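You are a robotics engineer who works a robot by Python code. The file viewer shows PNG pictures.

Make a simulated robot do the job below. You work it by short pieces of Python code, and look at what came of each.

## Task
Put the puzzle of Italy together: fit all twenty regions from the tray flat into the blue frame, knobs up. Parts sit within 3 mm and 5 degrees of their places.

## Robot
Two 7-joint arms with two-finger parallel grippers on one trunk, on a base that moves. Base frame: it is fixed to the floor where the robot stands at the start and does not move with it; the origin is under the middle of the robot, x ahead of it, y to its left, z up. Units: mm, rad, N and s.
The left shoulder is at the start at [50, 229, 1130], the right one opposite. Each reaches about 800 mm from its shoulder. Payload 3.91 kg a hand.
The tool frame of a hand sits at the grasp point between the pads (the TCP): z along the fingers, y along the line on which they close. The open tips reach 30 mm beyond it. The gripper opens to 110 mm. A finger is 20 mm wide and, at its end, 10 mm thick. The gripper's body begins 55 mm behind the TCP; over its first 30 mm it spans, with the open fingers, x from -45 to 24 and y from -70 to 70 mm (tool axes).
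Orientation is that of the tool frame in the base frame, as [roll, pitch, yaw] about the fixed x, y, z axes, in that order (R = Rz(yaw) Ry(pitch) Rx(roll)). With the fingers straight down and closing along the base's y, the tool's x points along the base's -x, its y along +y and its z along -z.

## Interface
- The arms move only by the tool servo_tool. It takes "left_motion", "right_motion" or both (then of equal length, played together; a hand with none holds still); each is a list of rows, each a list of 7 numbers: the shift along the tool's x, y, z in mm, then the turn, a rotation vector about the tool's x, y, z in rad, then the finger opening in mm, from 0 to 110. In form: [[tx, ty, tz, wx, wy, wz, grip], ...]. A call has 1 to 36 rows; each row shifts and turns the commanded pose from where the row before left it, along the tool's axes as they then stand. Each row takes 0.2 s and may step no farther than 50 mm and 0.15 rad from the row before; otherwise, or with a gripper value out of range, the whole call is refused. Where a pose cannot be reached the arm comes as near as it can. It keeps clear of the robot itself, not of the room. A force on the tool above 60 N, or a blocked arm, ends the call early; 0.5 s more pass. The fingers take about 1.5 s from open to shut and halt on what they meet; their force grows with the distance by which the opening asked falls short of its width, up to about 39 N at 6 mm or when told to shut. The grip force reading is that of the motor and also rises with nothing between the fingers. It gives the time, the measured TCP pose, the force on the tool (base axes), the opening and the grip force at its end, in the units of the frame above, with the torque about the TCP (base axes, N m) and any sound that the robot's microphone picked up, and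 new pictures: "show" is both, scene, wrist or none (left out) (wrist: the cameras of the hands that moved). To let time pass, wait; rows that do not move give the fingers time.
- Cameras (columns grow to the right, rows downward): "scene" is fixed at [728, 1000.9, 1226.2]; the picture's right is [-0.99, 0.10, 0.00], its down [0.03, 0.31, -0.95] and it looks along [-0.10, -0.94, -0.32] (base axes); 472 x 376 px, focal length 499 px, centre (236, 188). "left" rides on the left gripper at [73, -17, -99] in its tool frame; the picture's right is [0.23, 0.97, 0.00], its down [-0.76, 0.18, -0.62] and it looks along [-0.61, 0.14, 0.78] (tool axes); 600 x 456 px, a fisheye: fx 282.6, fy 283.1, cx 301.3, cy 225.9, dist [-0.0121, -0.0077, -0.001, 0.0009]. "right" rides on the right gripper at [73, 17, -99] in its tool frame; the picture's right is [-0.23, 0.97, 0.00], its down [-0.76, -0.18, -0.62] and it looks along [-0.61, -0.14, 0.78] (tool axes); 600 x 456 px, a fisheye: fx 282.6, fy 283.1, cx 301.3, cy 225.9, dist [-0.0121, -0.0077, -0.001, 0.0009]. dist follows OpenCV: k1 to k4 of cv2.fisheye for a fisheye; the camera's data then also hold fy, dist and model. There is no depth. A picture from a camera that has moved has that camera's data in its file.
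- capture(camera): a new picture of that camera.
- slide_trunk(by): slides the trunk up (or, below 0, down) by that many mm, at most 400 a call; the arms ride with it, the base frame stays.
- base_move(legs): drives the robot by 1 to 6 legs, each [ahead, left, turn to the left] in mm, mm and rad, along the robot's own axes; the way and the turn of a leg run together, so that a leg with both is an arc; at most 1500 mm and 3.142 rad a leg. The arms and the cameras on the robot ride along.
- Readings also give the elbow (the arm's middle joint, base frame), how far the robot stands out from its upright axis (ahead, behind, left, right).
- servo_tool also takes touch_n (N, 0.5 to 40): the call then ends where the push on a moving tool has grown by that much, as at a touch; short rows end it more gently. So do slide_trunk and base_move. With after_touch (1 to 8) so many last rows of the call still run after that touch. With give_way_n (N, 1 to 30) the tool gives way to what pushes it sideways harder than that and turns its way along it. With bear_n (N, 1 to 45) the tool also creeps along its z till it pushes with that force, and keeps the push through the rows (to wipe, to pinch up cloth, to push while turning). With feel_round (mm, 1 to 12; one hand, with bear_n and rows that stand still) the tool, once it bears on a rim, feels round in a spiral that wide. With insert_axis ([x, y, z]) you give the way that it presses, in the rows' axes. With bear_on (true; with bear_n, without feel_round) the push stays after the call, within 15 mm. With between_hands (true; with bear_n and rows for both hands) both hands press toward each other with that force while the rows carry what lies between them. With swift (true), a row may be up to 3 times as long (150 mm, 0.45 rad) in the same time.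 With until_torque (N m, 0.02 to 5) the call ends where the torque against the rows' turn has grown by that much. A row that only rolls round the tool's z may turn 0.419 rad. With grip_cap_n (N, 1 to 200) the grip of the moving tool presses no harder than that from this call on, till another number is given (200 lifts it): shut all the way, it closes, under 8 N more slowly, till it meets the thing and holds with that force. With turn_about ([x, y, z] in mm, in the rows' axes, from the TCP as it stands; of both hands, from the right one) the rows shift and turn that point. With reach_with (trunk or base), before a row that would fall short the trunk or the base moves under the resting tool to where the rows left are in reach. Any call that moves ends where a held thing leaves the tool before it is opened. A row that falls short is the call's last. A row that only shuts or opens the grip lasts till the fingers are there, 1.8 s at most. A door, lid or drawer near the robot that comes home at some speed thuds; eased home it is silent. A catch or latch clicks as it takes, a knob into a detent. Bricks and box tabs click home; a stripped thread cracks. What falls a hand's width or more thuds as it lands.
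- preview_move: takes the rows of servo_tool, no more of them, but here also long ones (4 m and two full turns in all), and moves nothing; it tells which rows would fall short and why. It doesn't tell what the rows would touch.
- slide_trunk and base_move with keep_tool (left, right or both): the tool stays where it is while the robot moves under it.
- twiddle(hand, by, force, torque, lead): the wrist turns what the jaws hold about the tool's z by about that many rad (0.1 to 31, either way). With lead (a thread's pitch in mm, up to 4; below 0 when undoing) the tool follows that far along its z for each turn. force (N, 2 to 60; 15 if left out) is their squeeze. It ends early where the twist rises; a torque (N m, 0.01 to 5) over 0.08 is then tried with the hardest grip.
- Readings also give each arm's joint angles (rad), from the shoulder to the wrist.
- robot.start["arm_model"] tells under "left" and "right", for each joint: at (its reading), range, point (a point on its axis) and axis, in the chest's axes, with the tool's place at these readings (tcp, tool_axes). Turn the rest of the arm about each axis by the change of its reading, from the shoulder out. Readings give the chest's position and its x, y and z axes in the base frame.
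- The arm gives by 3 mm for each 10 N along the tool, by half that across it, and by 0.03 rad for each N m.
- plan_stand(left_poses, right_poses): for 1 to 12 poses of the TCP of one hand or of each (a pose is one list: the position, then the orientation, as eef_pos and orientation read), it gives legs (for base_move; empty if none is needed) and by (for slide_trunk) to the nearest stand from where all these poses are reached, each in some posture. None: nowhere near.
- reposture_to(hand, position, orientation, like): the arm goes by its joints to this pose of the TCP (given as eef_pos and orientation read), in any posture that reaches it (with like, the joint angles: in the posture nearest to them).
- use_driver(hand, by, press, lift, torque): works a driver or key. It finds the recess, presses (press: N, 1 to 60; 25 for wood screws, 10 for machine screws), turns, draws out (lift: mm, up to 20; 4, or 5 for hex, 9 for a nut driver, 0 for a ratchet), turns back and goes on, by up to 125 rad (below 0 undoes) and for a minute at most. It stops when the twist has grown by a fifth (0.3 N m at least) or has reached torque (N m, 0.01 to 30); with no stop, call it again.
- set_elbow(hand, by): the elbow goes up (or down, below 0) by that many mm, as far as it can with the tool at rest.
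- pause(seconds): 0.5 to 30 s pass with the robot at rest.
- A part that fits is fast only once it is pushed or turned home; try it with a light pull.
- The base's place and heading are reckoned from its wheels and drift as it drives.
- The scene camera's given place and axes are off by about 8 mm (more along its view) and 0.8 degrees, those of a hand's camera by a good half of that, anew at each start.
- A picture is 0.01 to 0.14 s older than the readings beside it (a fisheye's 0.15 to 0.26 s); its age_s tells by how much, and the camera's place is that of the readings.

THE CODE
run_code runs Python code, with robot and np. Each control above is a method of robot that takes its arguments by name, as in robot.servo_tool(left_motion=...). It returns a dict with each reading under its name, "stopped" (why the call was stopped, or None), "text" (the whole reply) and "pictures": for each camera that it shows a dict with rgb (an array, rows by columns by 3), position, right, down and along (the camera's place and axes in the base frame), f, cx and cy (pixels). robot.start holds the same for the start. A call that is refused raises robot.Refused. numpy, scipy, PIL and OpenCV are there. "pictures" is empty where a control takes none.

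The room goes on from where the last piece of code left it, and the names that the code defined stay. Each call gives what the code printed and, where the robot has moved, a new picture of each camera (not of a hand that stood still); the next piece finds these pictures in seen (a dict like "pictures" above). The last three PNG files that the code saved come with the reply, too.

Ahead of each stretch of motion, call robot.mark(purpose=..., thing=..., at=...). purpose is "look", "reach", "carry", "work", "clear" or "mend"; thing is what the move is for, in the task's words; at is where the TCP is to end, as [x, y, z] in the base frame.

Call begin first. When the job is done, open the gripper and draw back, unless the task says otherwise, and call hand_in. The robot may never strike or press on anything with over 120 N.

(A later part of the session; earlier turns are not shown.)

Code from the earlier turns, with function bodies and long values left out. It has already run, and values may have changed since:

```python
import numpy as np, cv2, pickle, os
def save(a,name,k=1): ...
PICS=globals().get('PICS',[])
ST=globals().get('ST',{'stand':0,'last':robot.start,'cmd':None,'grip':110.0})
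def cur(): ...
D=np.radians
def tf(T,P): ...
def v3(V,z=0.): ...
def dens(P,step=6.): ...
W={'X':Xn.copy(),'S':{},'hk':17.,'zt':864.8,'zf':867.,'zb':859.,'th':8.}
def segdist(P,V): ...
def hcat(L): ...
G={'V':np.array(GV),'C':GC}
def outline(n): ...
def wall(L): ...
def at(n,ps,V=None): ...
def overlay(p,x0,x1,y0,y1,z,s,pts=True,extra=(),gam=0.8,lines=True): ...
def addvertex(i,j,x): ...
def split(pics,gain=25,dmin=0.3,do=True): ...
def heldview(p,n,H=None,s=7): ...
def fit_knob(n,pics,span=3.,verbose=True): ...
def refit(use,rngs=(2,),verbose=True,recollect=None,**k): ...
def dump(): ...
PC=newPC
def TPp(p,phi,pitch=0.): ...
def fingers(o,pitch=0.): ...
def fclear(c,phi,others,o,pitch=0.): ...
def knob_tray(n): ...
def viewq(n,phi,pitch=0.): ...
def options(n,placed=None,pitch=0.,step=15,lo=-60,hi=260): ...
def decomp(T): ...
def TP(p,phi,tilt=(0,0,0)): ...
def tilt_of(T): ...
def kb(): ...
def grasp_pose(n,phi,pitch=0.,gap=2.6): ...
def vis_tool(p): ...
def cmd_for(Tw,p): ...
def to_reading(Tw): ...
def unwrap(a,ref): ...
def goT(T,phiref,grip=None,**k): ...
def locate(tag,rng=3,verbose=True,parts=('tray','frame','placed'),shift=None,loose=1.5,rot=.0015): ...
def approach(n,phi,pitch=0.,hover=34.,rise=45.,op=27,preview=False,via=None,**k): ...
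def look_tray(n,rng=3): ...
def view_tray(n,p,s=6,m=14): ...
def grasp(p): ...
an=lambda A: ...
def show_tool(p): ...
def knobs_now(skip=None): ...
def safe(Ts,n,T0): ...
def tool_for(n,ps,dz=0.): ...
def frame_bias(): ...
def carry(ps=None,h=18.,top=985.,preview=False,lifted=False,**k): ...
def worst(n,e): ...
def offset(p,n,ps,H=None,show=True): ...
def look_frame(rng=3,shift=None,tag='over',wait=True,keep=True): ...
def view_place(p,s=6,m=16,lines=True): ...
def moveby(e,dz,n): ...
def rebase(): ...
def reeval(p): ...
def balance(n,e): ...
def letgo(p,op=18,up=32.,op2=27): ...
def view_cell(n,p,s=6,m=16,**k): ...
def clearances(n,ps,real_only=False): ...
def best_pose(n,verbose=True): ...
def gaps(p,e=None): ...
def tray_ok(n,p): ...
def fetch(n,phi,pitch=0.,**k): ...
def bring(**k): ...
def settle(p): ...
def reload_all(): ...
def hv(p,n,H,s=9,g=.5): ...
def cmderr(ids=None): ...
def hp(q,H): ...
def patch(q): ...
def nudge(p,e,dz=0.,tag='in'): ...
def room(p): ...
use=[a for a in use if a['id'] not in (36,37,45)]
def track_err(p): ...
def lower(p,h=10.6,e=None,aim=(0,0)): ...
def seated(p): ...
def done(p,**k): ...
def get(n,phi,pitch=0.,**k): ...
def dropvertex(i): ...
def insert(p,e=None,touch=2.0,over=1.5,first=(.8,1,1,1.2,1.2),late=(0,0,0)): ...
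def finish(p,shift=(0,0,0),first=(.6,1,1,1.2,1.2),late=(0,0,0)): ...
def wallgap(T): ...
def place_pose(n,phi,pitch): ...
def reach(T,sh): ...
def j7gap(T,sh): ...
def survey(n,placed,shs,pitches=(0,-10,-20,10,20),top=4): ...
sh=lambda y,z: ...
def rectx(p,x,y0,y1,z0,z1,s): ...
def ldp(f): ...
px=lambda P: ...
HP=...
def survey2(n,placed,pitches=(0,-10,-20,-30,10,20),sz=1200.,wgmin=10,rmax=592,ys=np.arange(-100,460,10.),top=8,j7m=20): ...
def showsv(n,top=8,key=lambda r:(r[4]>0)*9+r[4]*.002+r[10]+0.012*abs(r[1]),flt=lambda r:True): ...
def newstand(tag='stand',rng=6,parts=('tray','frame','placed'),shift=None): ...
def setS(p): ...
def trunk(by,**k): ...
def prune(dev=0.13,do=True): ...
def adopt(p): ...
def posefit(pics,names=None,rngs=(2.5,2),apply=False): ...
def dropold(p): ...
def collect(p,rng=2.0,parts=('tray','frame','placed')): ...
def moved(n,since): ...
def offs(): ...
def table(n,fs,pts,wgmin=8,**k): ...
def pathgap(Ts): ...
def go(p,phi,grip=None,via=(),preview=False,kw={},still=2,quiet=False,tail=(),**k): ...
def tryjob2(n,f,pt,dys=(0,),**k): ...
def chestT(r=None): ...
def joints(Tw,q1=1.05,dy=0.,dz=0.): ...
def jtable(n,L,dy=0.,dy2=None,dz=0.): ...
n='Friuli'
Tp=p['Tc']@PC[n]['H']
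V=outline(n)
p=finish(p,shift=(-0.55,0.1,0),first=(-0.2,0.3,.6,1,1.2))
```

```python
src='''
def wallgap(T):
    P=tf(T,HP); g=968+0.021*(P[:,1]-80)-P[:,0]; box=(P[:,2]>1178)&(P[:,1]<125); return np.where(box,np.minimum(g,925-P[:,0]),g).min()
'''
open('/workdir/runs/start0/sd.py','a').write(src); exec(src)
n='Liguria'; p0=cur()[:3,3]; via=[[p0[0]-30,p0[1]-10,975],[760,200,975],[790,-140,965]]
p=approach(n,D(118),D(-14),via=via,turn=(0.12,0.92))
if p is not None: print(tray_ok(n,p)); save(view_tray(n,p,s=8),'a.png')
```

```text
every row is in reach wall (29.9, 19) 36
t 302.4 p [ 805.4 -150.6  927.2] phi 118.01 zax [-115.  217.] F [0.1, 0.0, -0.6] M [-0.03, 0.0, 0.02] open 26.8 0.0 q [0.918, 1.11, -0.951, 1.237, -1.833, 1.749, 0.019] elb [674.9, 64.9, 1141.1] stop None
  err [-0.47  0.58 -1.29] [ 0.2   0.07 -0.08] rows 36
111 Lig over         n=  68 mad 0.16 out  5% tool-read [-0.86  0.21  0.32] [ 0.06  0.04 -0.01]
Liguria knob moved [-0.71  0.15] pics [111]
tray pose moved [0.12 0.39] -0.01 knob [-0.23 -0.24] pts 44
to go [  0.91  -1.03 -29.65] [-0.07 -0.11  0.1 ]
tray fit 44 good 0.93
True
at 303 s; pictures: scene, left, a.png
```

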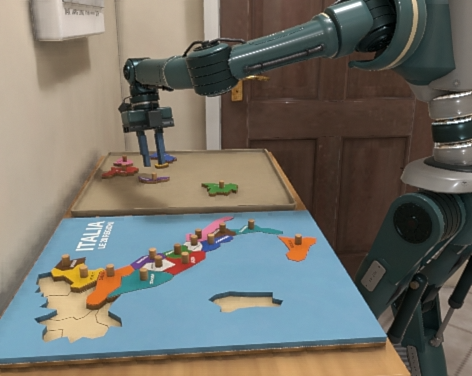

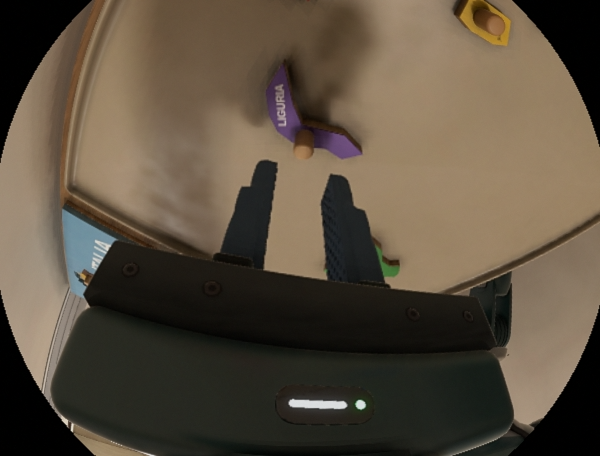

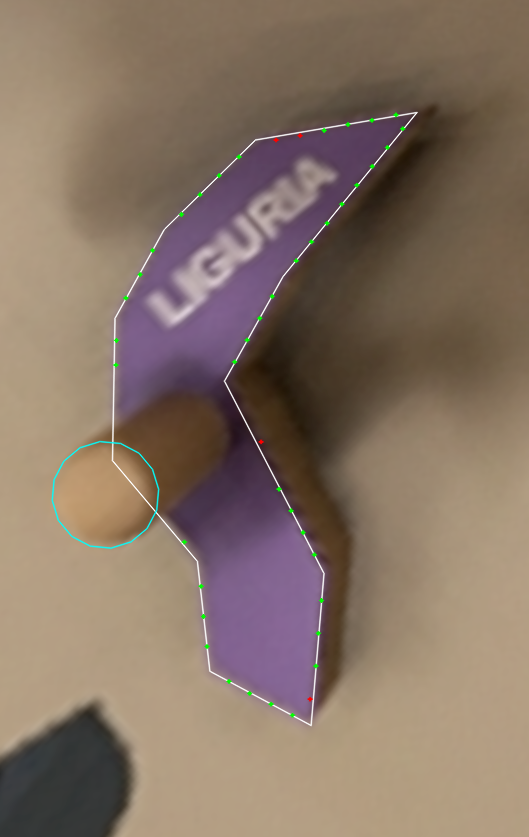

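```python
a=view_tray(n,p,s=6); q=grasp(p)
if q is not None:
    save(hcat([a,heldview(q,n,s=8)]),'a.png'); refit(use,(2,),recollect=use[-3:],verbose=2,it=4); split(use); prune(); rebase()
    p=bring()
    if p is not None and np.hypot(*p['e'][:2])<4: p=lower(p,aim=(0.1,0.3)); room(p)
```

```text
t 304.9 p [ 806.2 -152.8  899.3] phi 118.01 zax [-115.  217.] F [0.2, 0.8, 0.6] M [0.0, -0.02, 0.0] open 26.8 0.0 q [0.883, 1.077, -0.967, 1.187, -1.848, 1.686, 0.0] elb [674.2, 60.5, 1127.7] stop None
  err [-0.58 -0.6   0.46] [ 0.27  0.18 -0.18] rows 8
t 306.1 p [ 806.2 -152.7  899.4] phi 118.01 zax [-113.  217.] F [0.0, 0.3, 0.0] M [0.0, 0.0, 0.03] open 10.4 39.3 q [0.883, 1.079, -0.967, 1.187, -1.848, 1.686, 0.0] elb [674.2, 60.5, 1127.7] stop None
112 Lig grip         n=  26 mad 0.07 out  0% tool-read [-0.76  0.76 -0.14] [-0.06  0.05 -0.04]
held n=50 mad 0.19 d [-0.09  0.45 -0.23] [-0.02  0.03 -0.29] sd [0.1  0.15 0.18] [0.15 0.16 0.13]
knob in tool [2.45 0.57 2.75]
111 Lig over         n=  68 mad 0.16 out  4% tool-read [-0.79  0.17  0.29] [ 0.05  0.03 -0.  ]
112 Lig grip         n=  24 mad 0.06 out  0% tool-read [-0.71  0.69 -0.19] [-0.05  0.04 -0.04]
X [ 1.8   0.35 -3.7 ] [-0.   -0.34 -0.11] {'zt': 864.11, 'zf': 865.93, 'zb': 858.14, 'th': 8.94, 'dp': 0.63, 'dw': 0.24}
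held n=50 mad 0.19 d [ 0.21  0.36 -0.08] [-0.03  0.01 -0.3 ] sd [0.07 0.12 0.11] [0.11 0.11 0.12]
every row is in reach wall (50.6, 2) 21 clear of knobs (np.float64(30.6), 15, np.float64(30.6), np.float64(27.5)) top z 975
t 310.4 p [841.6 427.7 922.7] phi 44.95 zax [174. 176.] F [0.0, 0.1, 0.5] M [0.02, 0.02, 0.0] open 10.4 39.4 q [1.342, 2.054, -2.15, 0.88, -1.077, 0.86, -2.595] elb [556.8, 293.5, 1238.3] stop None
  err [ 1.28 -0.15  1.56] [ 0.18 -0.04  0.1 ] rows 21
113 Lig over         n= 301 mad 0.14 out  0% tool-read [-0.15  0.35 -0.04] [ 0.01  0.09 -0.07]
held n=46 mad 0.26 d [-0.54 -0.9   0.1 ] [ 0.05 -0.   -0.34] sd [0.08 0.1  0.11] [0.11 0.11 0.13]
to add: dx -1.11 dy -0.18 dth 0.12 deg, height 20.34, worst edge 1.21
113 Lig over         n= 301 mad 0.13 out  0% tool-read [-0.15  0.32 -0.04] [ 0.01  0.09 -0.06]
X [ 1.79  0.36 -3.69] [-0.   -0.34 -0.11] {'zt': 864.11, 'zf': 865.93, 'zb': 858.14, 'th': 8.94, 'dp': 0.63, 'dw': 0.24}
held n=50 mad 0.19 d [ 0.21  0.36 -0.09] [-0.03  0.01 -0.31] sd [0.07 0.12 0.11] [0.11 0.11 0.12]
aim [0.09 0.22] 0.09 deg {'wall': np.float64(0.67), 'Piemonte*': np.float64(1.03), 'Emilia': np.float64(0.79), 'Toscana': np.float64(0.73)}
held n=47 mad 0.27 d [-0.56 -0.9   0.11] [ 0.05 -0.   -0.29] sd [0.08 0.1  0.11] [0.11 0.11 0.13]
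to add: dx -1.10 dy -0.19 dth 0.09 deg, height 20.34, worst edge 1.18
play now [0.98 0.08] 0.09
114 Lig low          n= 272 mad 0.15 out  0% tool-read [ 0.4  -0.86  0.08] [ 0.02  0.11 -0.04]
held n=46 mad 0.31 d [-0.3  -0.61  0.09] [ 0.05  0.04 -0.32] sd [0.08 0.1  0.11] [0.1  0.11 0.13]
to add: dx 0.07 dy 0.35 dth 0.14 deg, height 9.03, worst edge 0.33
asked [-0.51  0.15] 0.17 got [-1.16 -0.54] -0.04
gaps {'wall': 0.79, 'Emilia': 0.75, 'Toscana': 0.52}
room {'wall': 0.79, 'Piemonte*': 1.22, 'Emilia': 0.75, 'Toscana': 0.52}
at 313 s; pictures: scene, left, a.png, b.png
```

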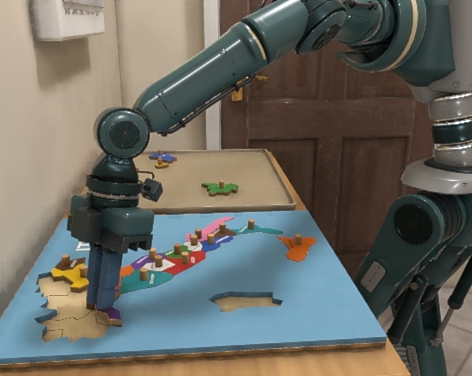

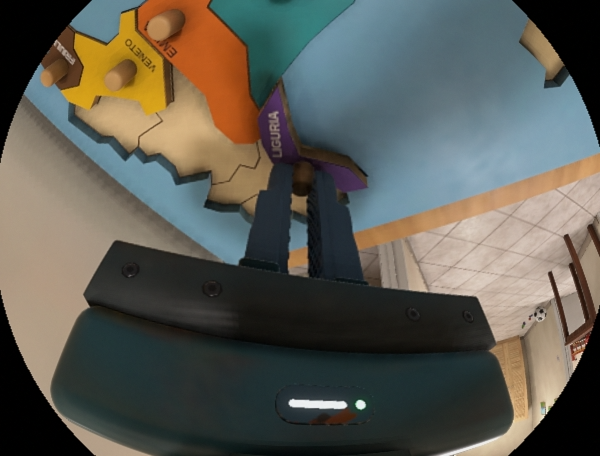

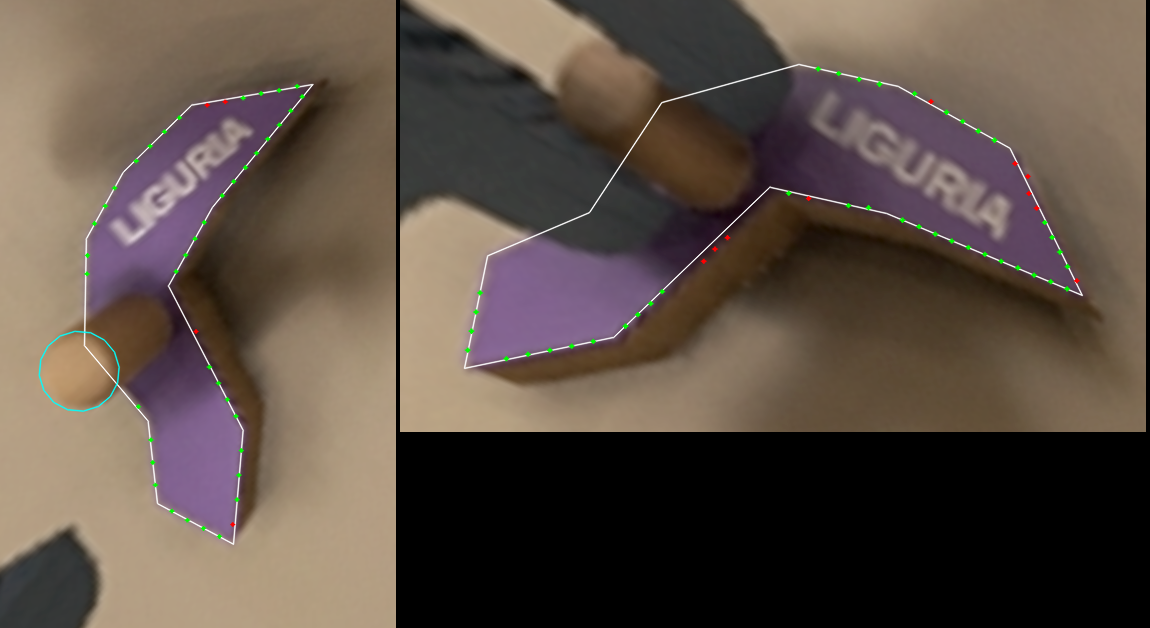

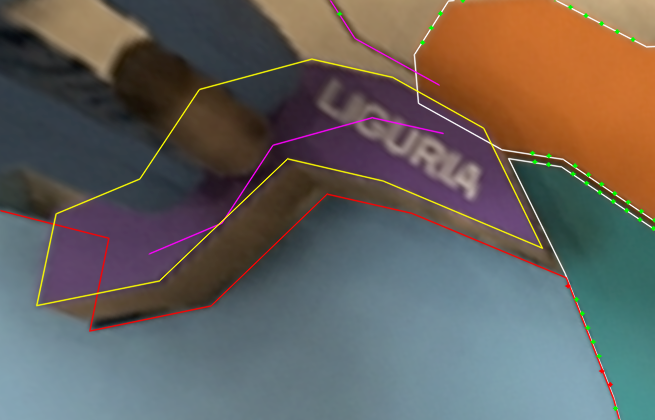

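```python
def zoomgap(p,s=11,m=8,gam=.6,H=None,th=8.):
    n=ST['job']['n']; V=outline(n); Tp=p['Tc']@(p['H'] if H is None else H); b=(V[:,0].min()-m,V[:,0].max()+m+6,V[:,1].min()-m,V[:,1].max()+m)
    a=overlay(p,*b,W['zf'],s,lines=False,pts=False,gam=gam); c=overlay(p,*b,W['zf'],s,pts=False,gam=gam,extra=[(tf(Tp,v3(V,-th)),(0,255,0)),(tf(Tp,v3(V)),(255,255,0))])
    return np.vstack([a,c]) if a.shape[1]>a.shape[0]*1.2 else hcat([a,c])
save(zoomgap(p,s=13),'a.png'); print(ST['last']['left_mean force'],p['e1'],p['e2'])
```

```text
[0.2, 0.32, 0.05] [-0.24 -0.16 -0.    8.97] [0.09 0.46 0.   9.05]
at 313 s; pictures: a.png
```

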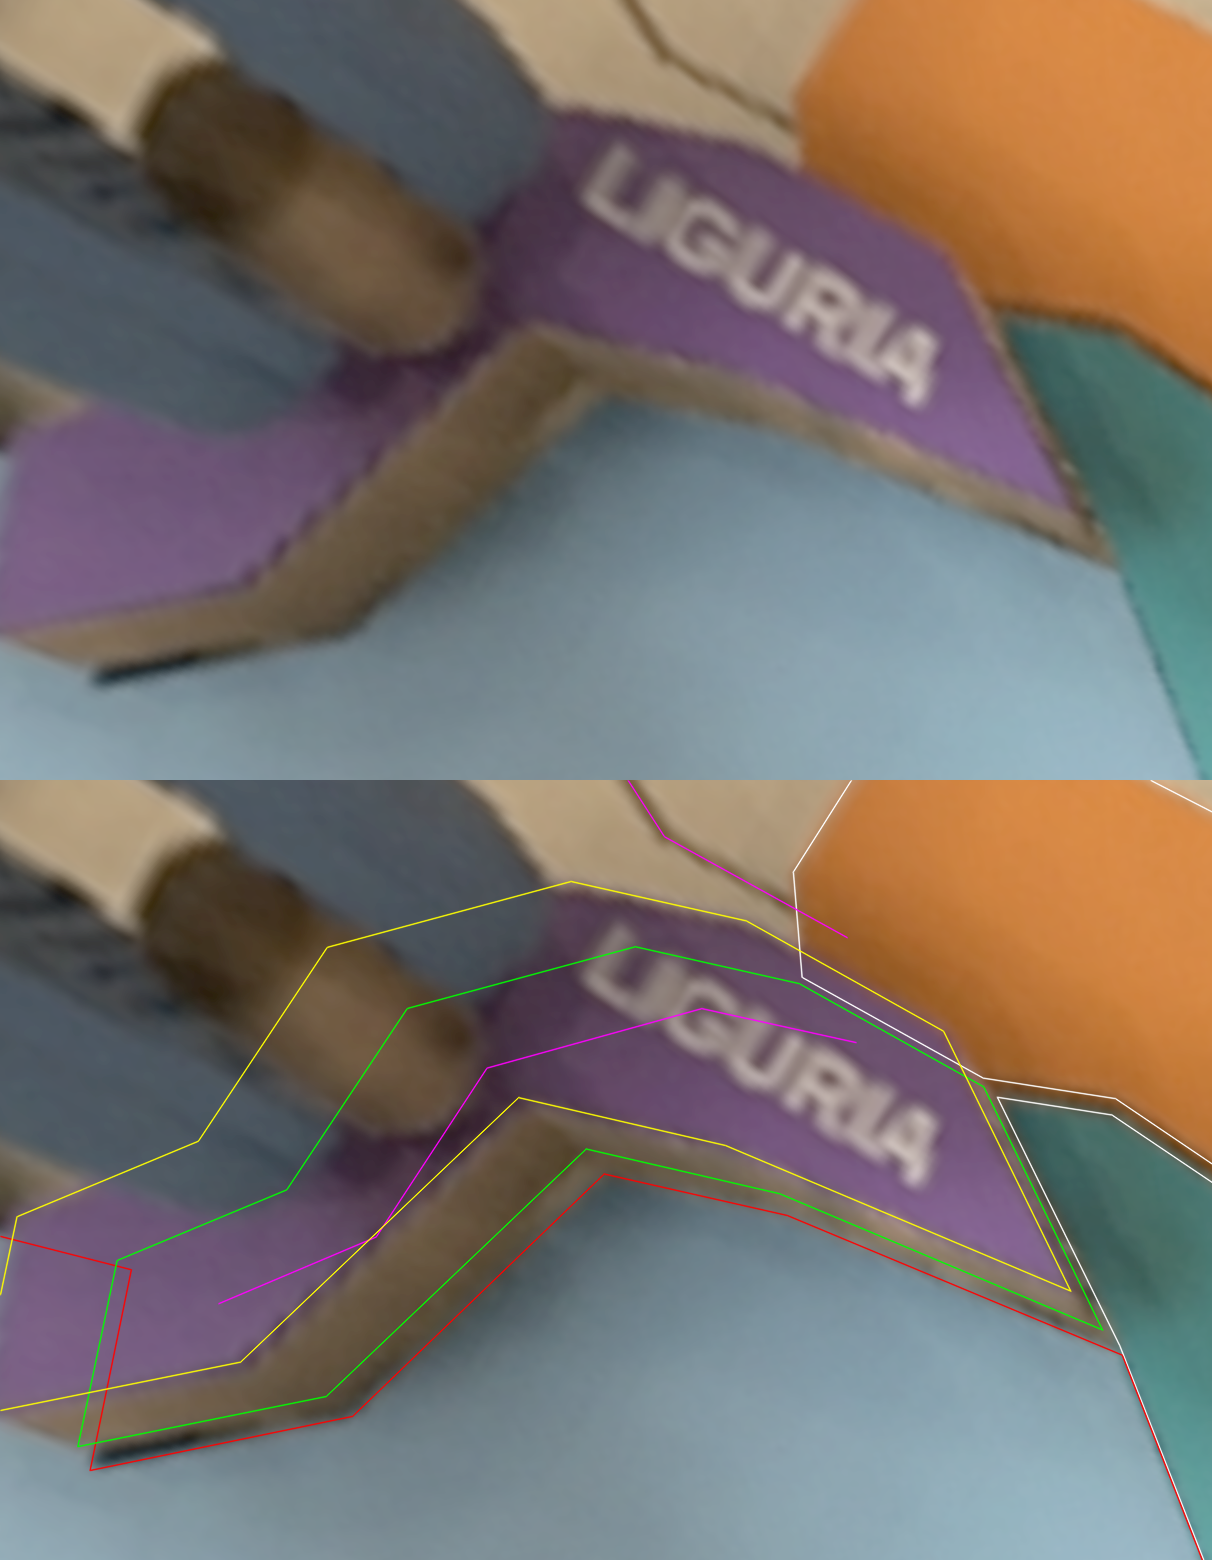

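```python
p=finish(p,shift=(0.12,0.28,0),first=(.3,.7,1,1.2))
if seated(p): q=done(p)
```

```text
t 315.3 p [840.3 427.9 902.1] phi 44.95 zax [174. 176.] F [-0.1, 0.4, 0.2] M [-0.02, 0.01, 0.0] open 10.4 39.1 q [1.419, 2.033, -2.246, 0.852, -1.063, 0.827, -2.606] elb [558.5, 293.9, 1224.2] stop stopped in row 10 (left hand): the force on the tool changed by as much as was asked; the commanded pose now lies on the row's line, as far along as the tool got
115 Lig in           n= 279 mad 0.15 out  0% tool-read [ 0.42 -0.56  0.26] [ 0.02  0.05 -0.  ]
to add: dx 0.06 dy -0.48 dth -0.06 deg, height -0.14 (-0.3..-0.0), worst edge 0.44
held n=34 mad 0.11 d [-1.19 -1.28 -0.6 ] [-0.65 -0.44 -0.53] sd [0.16 0.24 0.35] [0.49 0.5  0.2 ]
gaps {'wall': 0.47, 'Emilia': 1.17, 'Toscana': 0.94}
room {'wall': 0.47, 'Piemonte*': 1.24, 'Emilia': 1.17, 'Toscana': 0.94}
SEATED
116 Lig left         n= 353 mad 0.14 out  0% tool-read [-0.07 -0.12  0.4 ] [0.03 0.04 0.  ]
Liguria lies off by [-0.45  0.17] -0.02 deg worst edge 0.50 pts 45 None
116 Lig left         n= 353 mad 0.13 out  0% tool-read [-0.1  -0.05  0.38] [0.02 0.03 0.  ]
X [ 1.8   0.34 -3.75] [-0.   -0.34 -0.11] {'zt': 864.17, 'zf': 865.99, 'zb': 858.19, 'th': 8.94, 'dp': 0.63, 'dw': 0.24}
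{'Sic': (-0.2, 0.4, -0.1), 'Pug': (0.2, -0.7, -0.1), 'Cam': (-0.1, -0.5, 0.3), 'Laz': (-0.4, 0.3, -0.1), 'Mol': (-0.8, 0.4, -1.3), 'Abr': (-0.2, 0.8, 0.6), 'Mar': (0.4, 0.1, -0.4), 'Umb': (-1.4, -0.1, -0.5), 'Tos': (-0.1, 0.6, 0.0), 'Bas': (0.5, -0.4, 0.5), 'Cal': (0.4, 0.2, 0.2), 'Emi': (-0.2, 0.8, -0.1), 'Ven': (0.3, 0.2, 0.0), 'Fri': (0.5, 0.4, -0.6), 'Lig': (-0.5, 0.2, -0.0)}
at 318 s; pictures: scene, left, a.png, b.png
```

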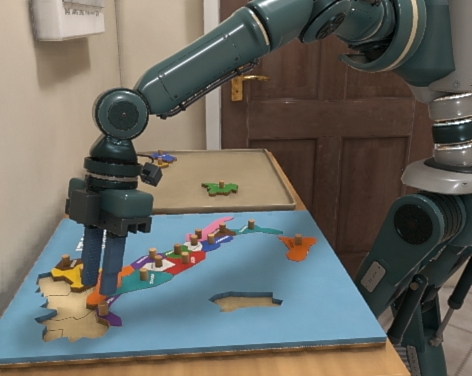

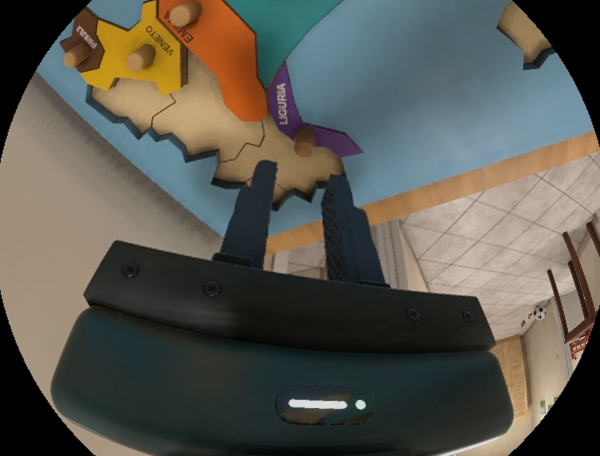

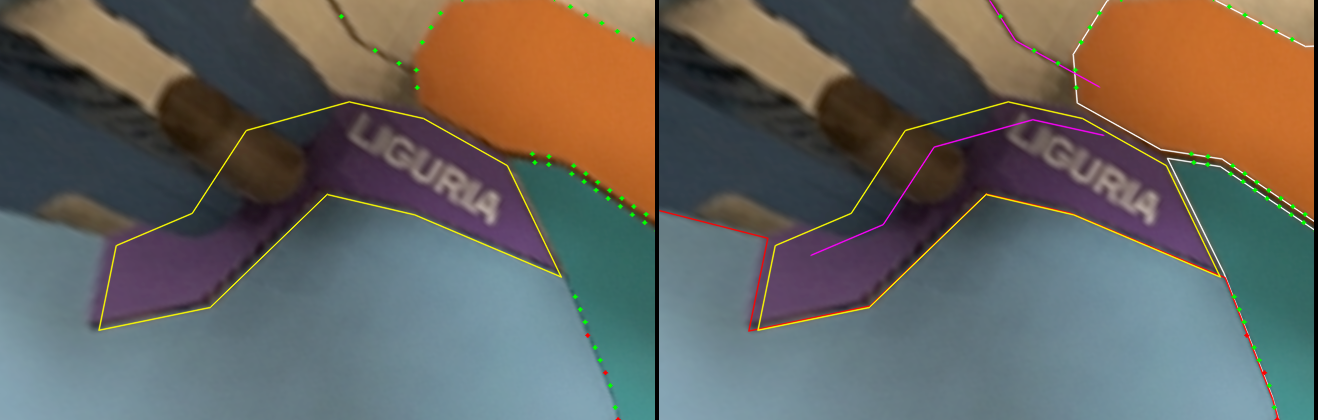

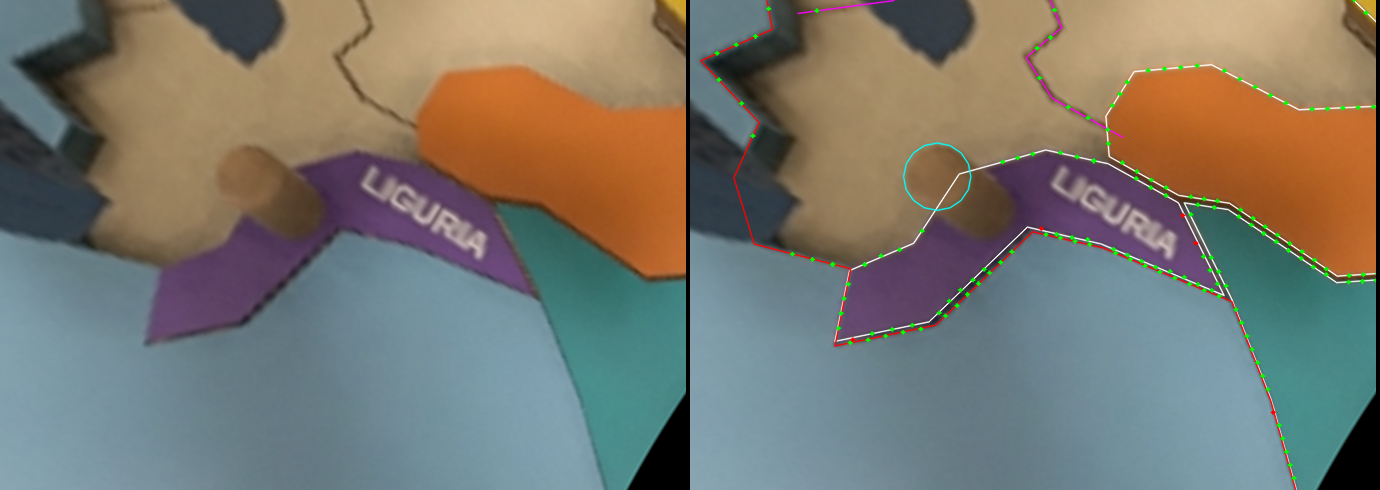

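```python
table('Trentino',(-8,-5,-2,1),(-24,-27,-30),dys=(0,15,-15)); save(hcat([view_tray('Trentino',PICS[k],s=8) for k in (80,79,104)]),'a.png')
```

```text
Trentino turn 25
    -8 -24 wall  50  18 room 23.5 seen 0.66 err 0.32 0:ok 15:ok -15:ok
    -8 -27 wall  54  23 room 22.9 seen 0.66 err 0.32 0:ok 15:ok -15:ok
    -8 -30 wall  59  27 room 22.3 seen 0.66 err 0.32 0:ok 15:ok -15:ok
    -5 -24 wall  53  16 room 23.1 seen 0.66 err 0.32 0:ok 15:ok -15:ok
    -5 -27 wall  57  20 room 22.5 seen 0.66 err 0.32 0:ok 15:ok -15:ok
    -5 -30 wall  62  24 room 21.9 seen 0.67 err 0.32 0:ok 15:ok -15:ok
    -2 -24 wall  56  13 room 22.5 seen 0.66 err 0.32 0:ok 15:ok -15:ok
    -2 -27 wall  60  17 room 21.9 seen 0.66 err 0.32 0:ok 15:ok -15:ok
    -2 -30 wall  65  22 room 21.2 seen 0.66 err 0.32 0:ok 15:ok -15:ok
     1 -24 wall  54  11 room 21.9 seen 0.66 err 0.32 0:ok 15:ok -15:ok
     1 -27 wall  59  15 room 21.3 seen 0.67 err 0.32 0:ok 15:ok -15:ok
     1 -30 wall  64  19 room 20.6 seen 0.67 err 0.32 0:ok 15:ok -15:ok
at 318 s; pictures: scene
```

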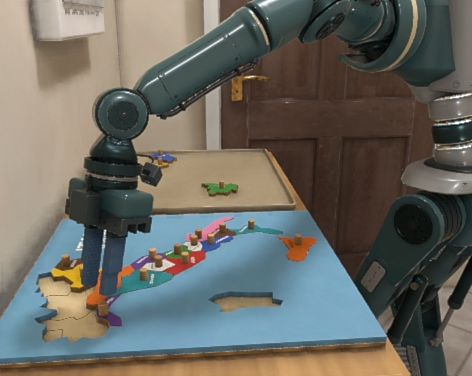

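```python
n='Trentino'; p=approach(n,D(-5),D(-26),turn=(0.08,0.7))
if p is not None: print(tray_ok(n,p)); save(view_tray(n,p,s=8),'a.png')
```

```text
every row is in reach wall (55.8, 19) 23
t 322.9 p [ 884.  -317.7  931.2] phi -4.56 zax [434. -40.] F [-1.2, 0.0, -0.3] M [0.0, -0.02, 0.02] open 26.8 0.0 q [1.143, 0.771, -1.107, 0.922, -2.307, 1.295, -2.012] elb [658.6, -43.3, 1126.5] stop None
  err [-0.11 -0.21  2.12] [-0.27  0.18  0.22] rows 23
117 Tre over         n= 122 mad 0.24 out 16% tool-read [-0.62  1.53 -0.77] [0.15 0.03 0.06]
Trentino knob moved [-1.95  1.16] pics [117]
tray pose moved [ 0.18 -1.1 ] 0.1 knob [-1.09  0.8 ] pts 44
to go [ -0.24  -0.21 -31.77] [ 0.21 -0.18 -0.24]
tray fit 44 good 1.00
True
at 323 s; pictures: scene, left, a.png
```

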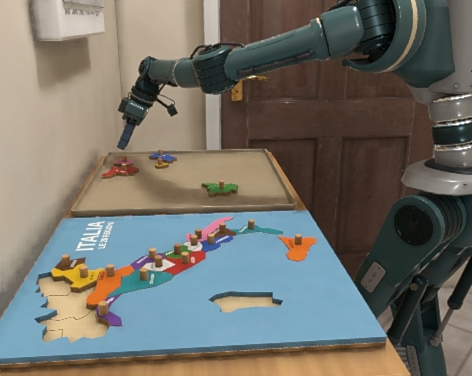

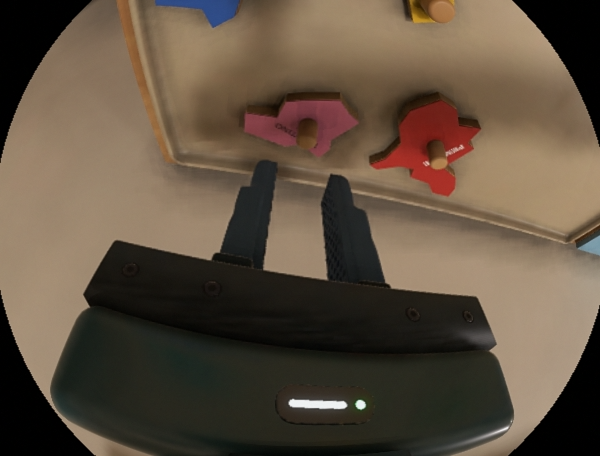

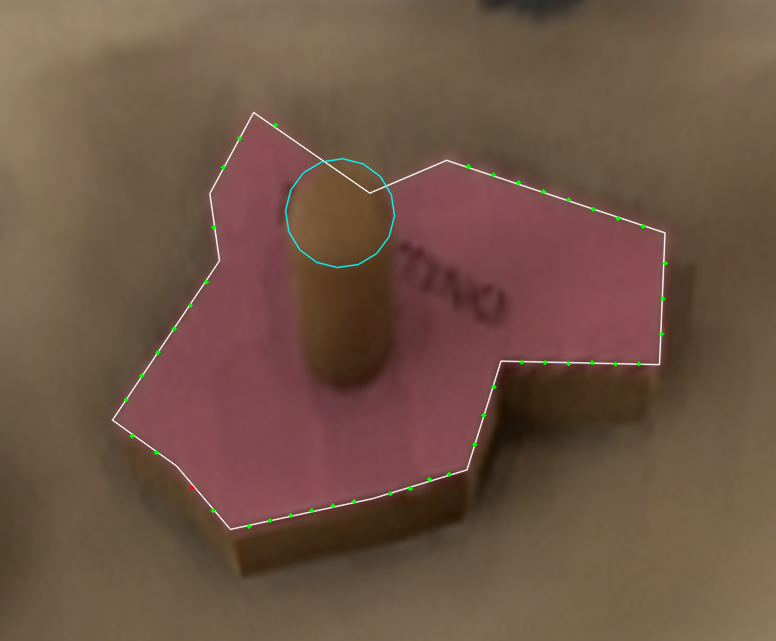

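```python
PC[n]['from']=p['id']
for q_ in use:
    k=[i for i,o in enumerate(q_['obs']) if not(o[0]==0 and o[1]==n and q_['id']<p['id'])]; q_['obs']=[q_['obs'][i] for i in k]; q_['rays']=q_['rays'][k]
refit(use,(2,),recollect=[p],verbose=1,it=3)
a=view_tray(n,p,s=6); q=grasp(p)
if q is not None:
    save(hcat([a,heldview(q,n,s=8)]),'a.png'); refit(use,(2,),recollect=use[-3:],verbose=2,it=4); split(use); prune(); rebase()
    print(carry(best_pose(n),preview=True))
```

```text
117 Tre over         n= 122 mad 0.15 out  0% tool-read [-0.77  1.95 -0.62] [0.08 0.   0.01]
X [ 1.81  0.36 -3.84] [-0.   -0.34 -0.1 ] {'zt': 864.25, 'zf': 866.06, 'zb': 858.26, 'th': 8.94, 'dp': 0.63, 'dw': 0.24}
t 325.3 p [ 883.3 -318.   900.4] phi -5.25 zax [441. -38.] F [0.4, -0.9, 0.1] M [0.0, 0.01, -0.03] open 26.8 0.0 q [1.105, 0.74, -1.126, 0.869, -2.323, 1.225, -2.007] elb [655.1, -52.2, 1117.5] stop None
  err [-0.56 -0.31  3.08] [-0.1  -0.07 -0.03] rows 8
t 326.5 p [ 883.3 -317.9  900.6] phi -5.25 zax [441. -38.] F [-0.1, 0.5, 0.4] M [0.03, -0.03, 0.03] open 10.0 38.6 q [1.105, 0.74, -1.126, 0.869, -2.323, 1.225, -2.007] elb [655.1, -52.2, 1117.5] stop None
118 Tre grip         n= 102 mad 0.16 out  2% tool-read [-0.32  1.14  0.03] [ 0.06 -0.13  0.03]
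held n=48 mad 0.18 d [-0.97  0.03  0.62] [-0.26 -0.04  0.18] sd [0.19 0.1  0.16] [0.14 0.15 0.22]
knob in tool [6.34 0.23 2.71]
117 Tre over         n= 121 mad 0.13 out  0% tool-read [-0.72  1.28 -0.51] [0.07 0.02 0.  ]
118 Tre grip         n= 102 mad 0.12 out  0% tool-read [-0.34  1.01  0.05] [ 0.07 -0.1   0.02]
X [ 1.82  0.37 -3.88] [-0.   -0.34 -0.1 ] {'zt': 864.27, 'zf': 866.09, 'zb': 858.29, 'th': 8.94, 'dp': 0.63, 'dw': 0.24}
held n=48 mad 0.20 d [-0.56  0.22  0.23] [-0.12 -0.06  0.27] sd [0.13 0.08 0.11] [0.11 0.11 0.2 ]
aim [-0.06  0.11] -0.05 deg {'wall': np.float64(0.76), 'Veneto': np.float64(0.83), 'Lombardia*': np.float64(1.12)}
every row is in reach wall (21.4, 18) 23 clear of knobs (np.float64(13.2), 18, np.float64(13.2), np.float64(12.9)) top z 974
None
at 327 s; pictures: scene, left, a.png
```

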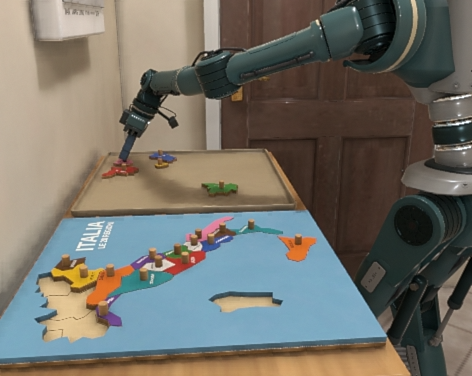

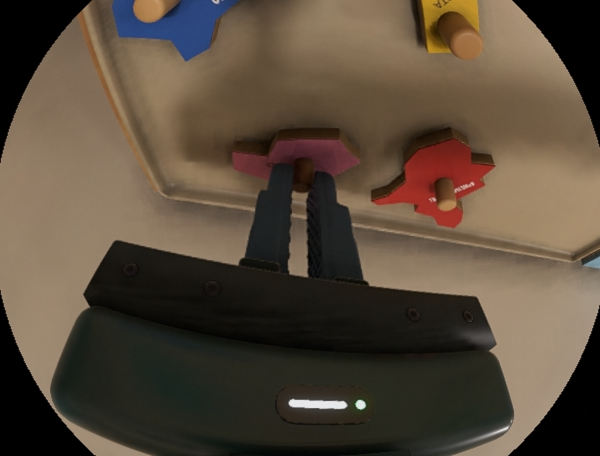

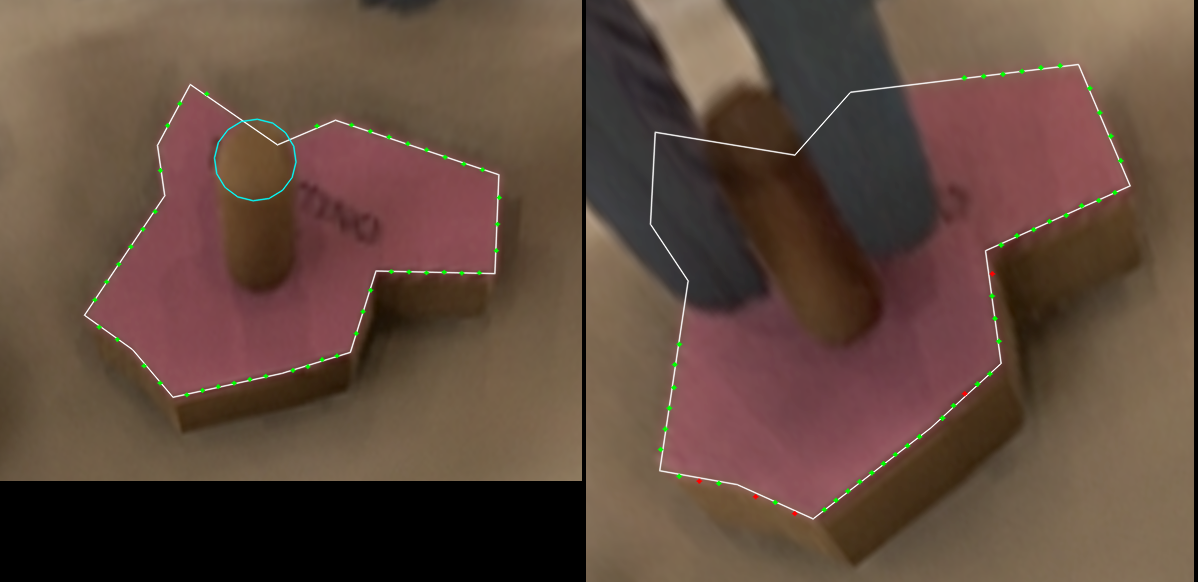

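```python
p=bring()
if p is not None and np.hypot(*p['e'][:2])<4: p=lower(p,h=11.,aim=(-0.1,0.35)); room(p); save(zoomgap(p,s=12),'a.png')
```

```text
every row is in reach wall (21.4, 18) 23 clear of knobs (np.float64(13.2), 18, np.float64(13.2), np.float64(12.9)) top z 974
t 331.3 p [913.9 339.4 923.2] phi 19.86 zax [415. 158.] F [-0.5, 0.4, -0.3] M [0.04, 0.02, -0.01] open 10.0 38.6 q [1.075, 1.951, -1.988, 1.066, -1.105, 0.517, -2.726] elb [590.2, 266.1, 1258.5] stop None
  err [-1.76  1.05  1.61] [0.02 0.01 0.15] rows 23
119 Tre over         n= 381 mad 0.17 out  1% tool-read [ 0.11 -0.82 -0.34] [ 0.04 -0.04 -0.07]
held n=40 mad 0.24 d [-0.26 -0.28  0.12] [ 0.05 -0.09 -0.17] sd [0.17 0.09 0.11] [0.11 0.11 0.22]
to add: dx 1.22 dy -0.86 dth 0.02 deg, height 19.79, worst edge 1.47
119 Tre over         n= 381 mad 0.16 out  1% tool-read [ 0.12 -0.79 -0.33] [ 0.04 -0.04 -0.06]
X [ 1.83  0.36 -3.9 ] [-0.   -0.35 -0.1 ] {'zt': 864.29, 'zf': 866.12, 'zb': 858.32, 'th': 8.94, 'dp': 0.63, 'dw': 0.24}
held n=48 mad 0.19 d [-0.56  0.22  0.23] [-0.12 -0.07  0.27] sd [0.13 0.08 0.11] [0.11 0.11 0.2 ]
aim [-0.06  0.11] -0.05 deg {'wall': np.float64(0.77), 'Veneto': np.float64(0.83), 'Lombardia*': np.float64(1.13)}
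held n=40 mad 0.25 d [-0.25 -0.29  0.12] [ 0.05 -0.09 -0.17] sd [0.17 0.09 0.11] [0.11 0.11 0.22]
to add: dx 1.23 dy -0.86 dth 0.02 deg, height 19.80, worst edge 1.47
play now [-0.32  0.91] 0.06
120 Tre low          n= 389 mad 0.15 out  3% tool-read [ 0.69 -0.48  0.16] [ 0.11 -0.03 -0.08]
held n=46 mad 0.23 d [-0.19 -0.15  0.15] [-0.11 -0.05 -0.34] sd [0.14 0.07 0.1 ] [0.11 0.1  0.19]
to add: dx -0.09 dy -0.04 dth 0.11 deg, height 10.27, worst edge 0.14
asked [ 0.97 -0.06] 0.07 got [ 1.31 -0.83] -0.09
gaps {'wall': 0.74, 'Veneto': 0.86}
room {'wall': 0.74, 'Veneto': 0.86, 'Lombardia*': 1.03}
at 334 s; pictures: scene, left, b.png, a.png
```

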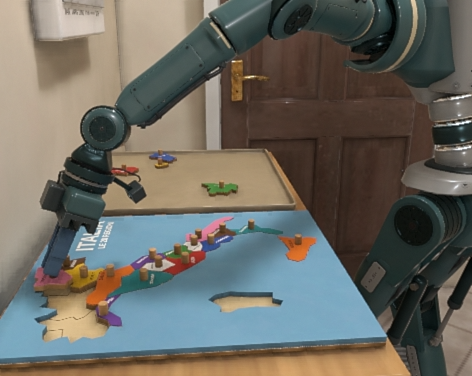

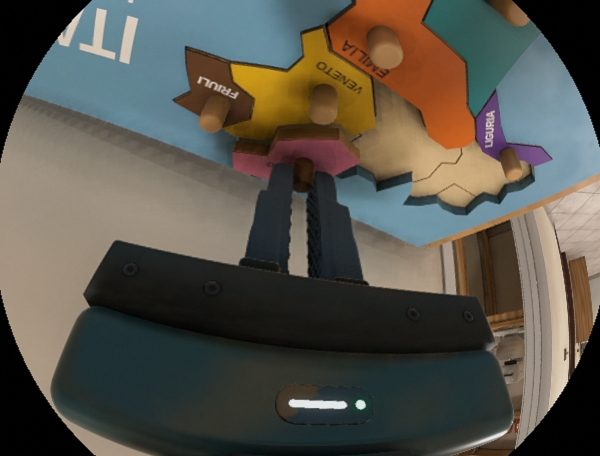

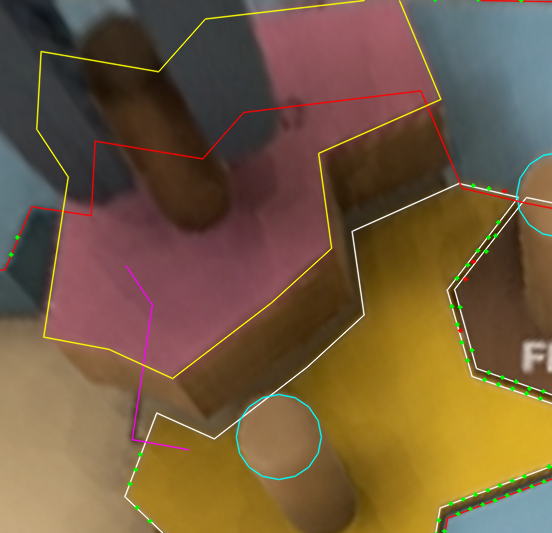

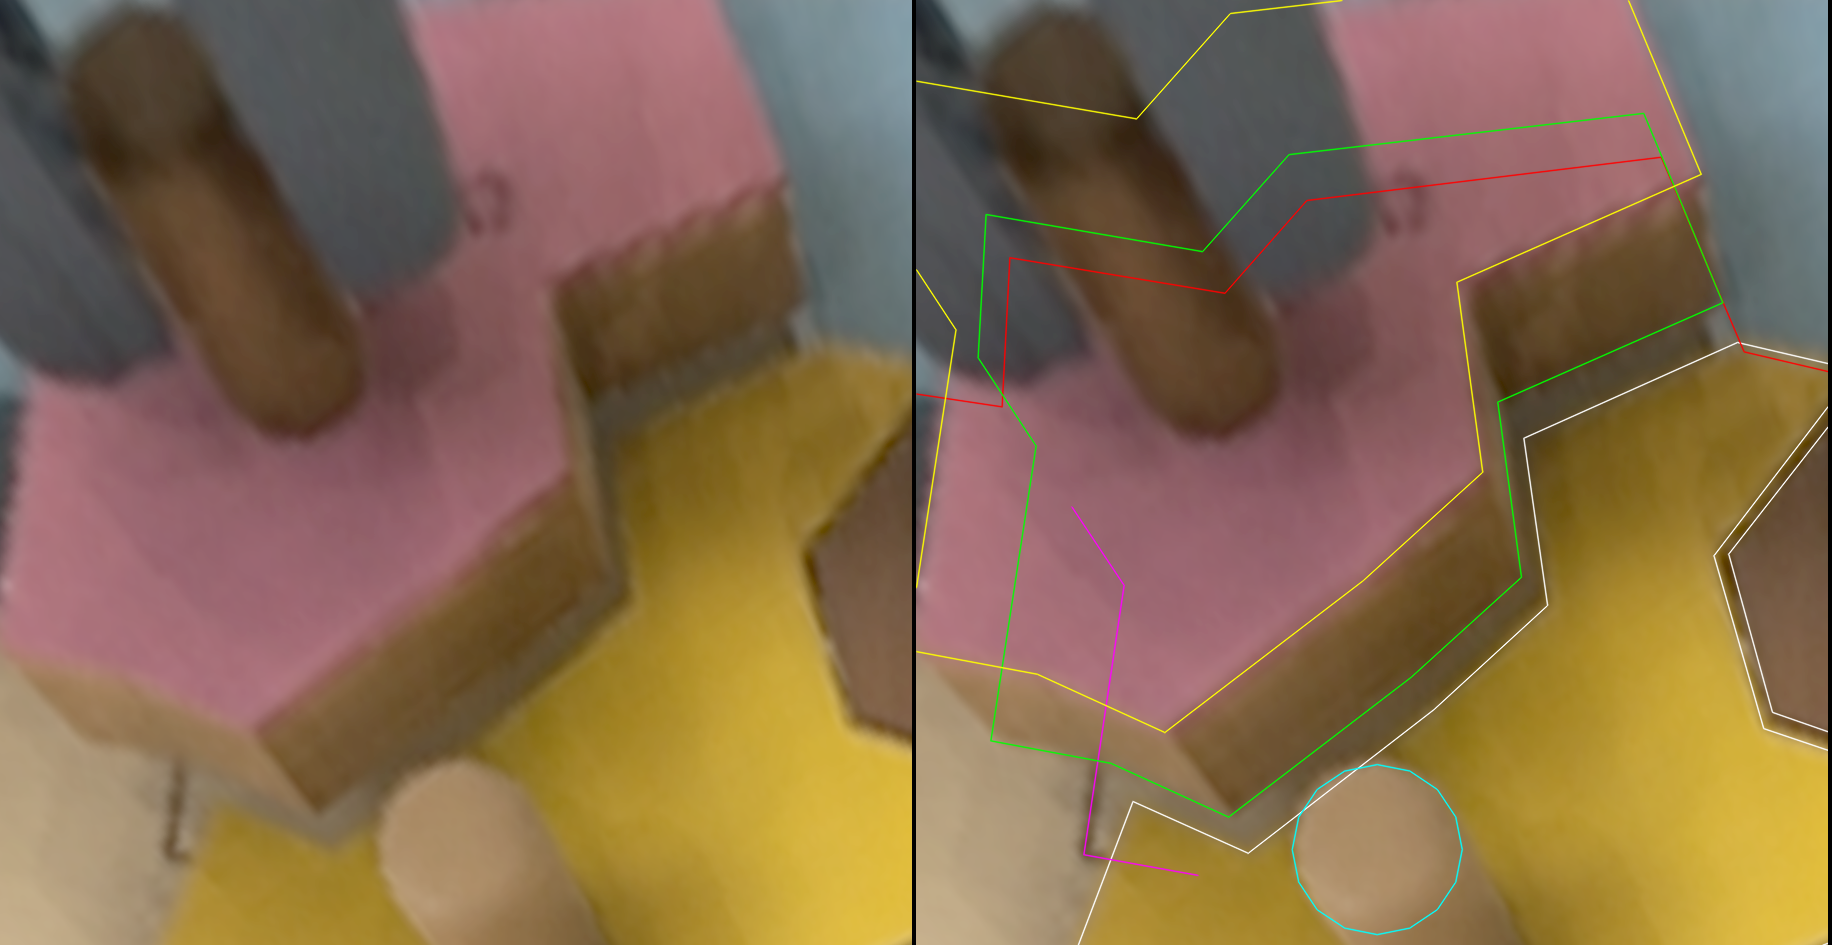

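```python
p=finish(p,shift=(-0.15,0.1,0))
if seated(p): q=done(p)
```

```text
t 335.1 p [915.3 338.1 910.4] phi 19.86 zax [415. 158.] F [0.6, -0.9, 1.1] M [-0.02, 0.0, -0.01] open 10.0 39.1 q [1.105, 1.922, -2.046, 1.038, -1.075, 0.492, -2.74] elb [591.0, 266.4, 1247.5] stop stopped in row 5 (left hand): the force on the tool changed by as much as was asked; the commanded pose now lies on the row's line, as far along as the tool got
121 Tre in           n= 391 mad 0.15 out  3% tool-read [ 0.7   0.16 -0.67] [ 0.09 -0.   -0.08]
to add: dx -0.00 dy -0.44 dth -0.08 deg, height 7.03 (7.0..7.1), worst edge 0.46
held n=48 mad 0.17 d [-0.71 -0.28  0.5 ] [-0.67  0.13 -0.74] sd [0.27 0.14 0.22] [0.23 0.25 0.32]
gaps {'wall': 0.51, 'Veneto': 0.68}
room {'wall': 0.51, 'Veneto': 0.68, 'Lombardia*': 0.83}
NOT SEATED
at 336 s; pictures: scene, left, a.png
```

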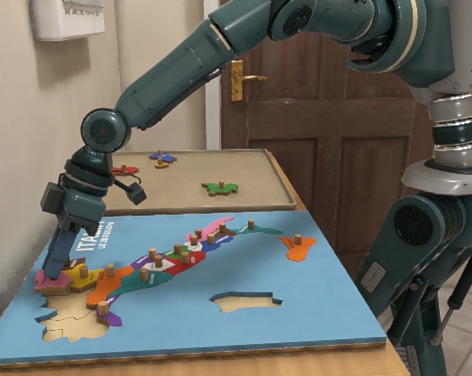

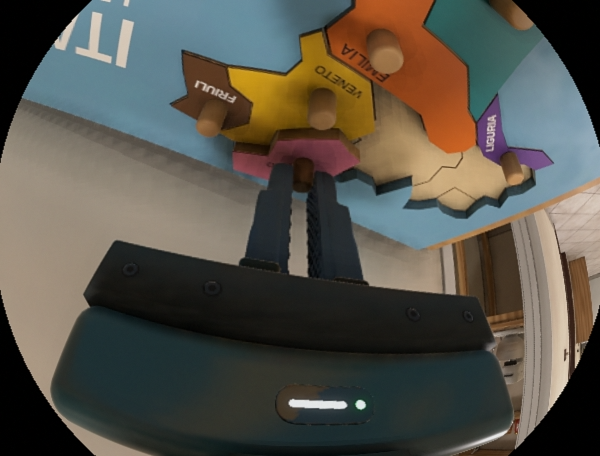

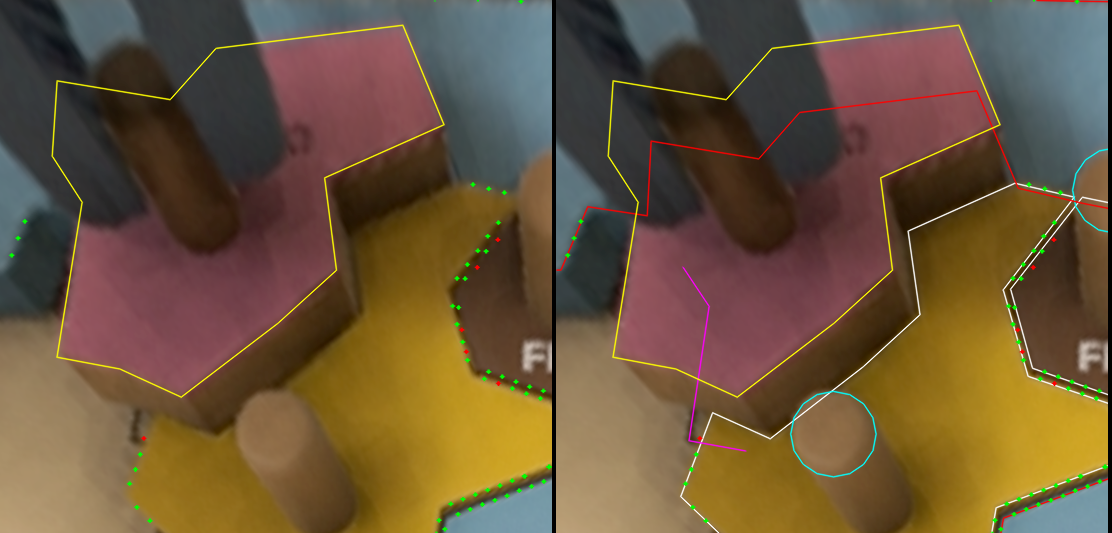

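```python
save(zoomgap(p,s=12),'a.png'); print(ST['last']['left_mean force'],ST['last']['left_moment'],p['e1'],p['e2'])
J=ST['job']; P=at(n,J['ps']-p['e'][:3],dens(outline(n),1.5)); g=segdist(P,wall(G['loops'][0])); i=np.argsort(g)[:12]; print(np.c_[P[i],g[i]].round(2))
save(hcat([overlay(PICS[k],925,960,295,370,W['zf'],12,gam=.7) for k in (103,110)]),'b.png')
```

```text
[0.34, -0.09, -0.06] [0.01, 0.0, -0.01] [-0.   -0.44 -0.    7.03] [ 0.79 -0.14  0.01  7.6 ]
[[934.86 363.29   0.51]
 [936.5  363.2    0.51]
 [938.15 363.11   0.51]
 [939.79 363.02   0.52]
 [941.44 362.93   0.52]
 [943.08 362.84   0.52]
 [944.73 362.76   0.53]
 [933.21 363.38   0.55]
 [943.11 344.15   0.74]
 [944.41 343.     0.74]
 [945.72 341.84   0.75]
 [947.02 340.68   0.75]]
at 336 s; pictures: a.png, b.png
```

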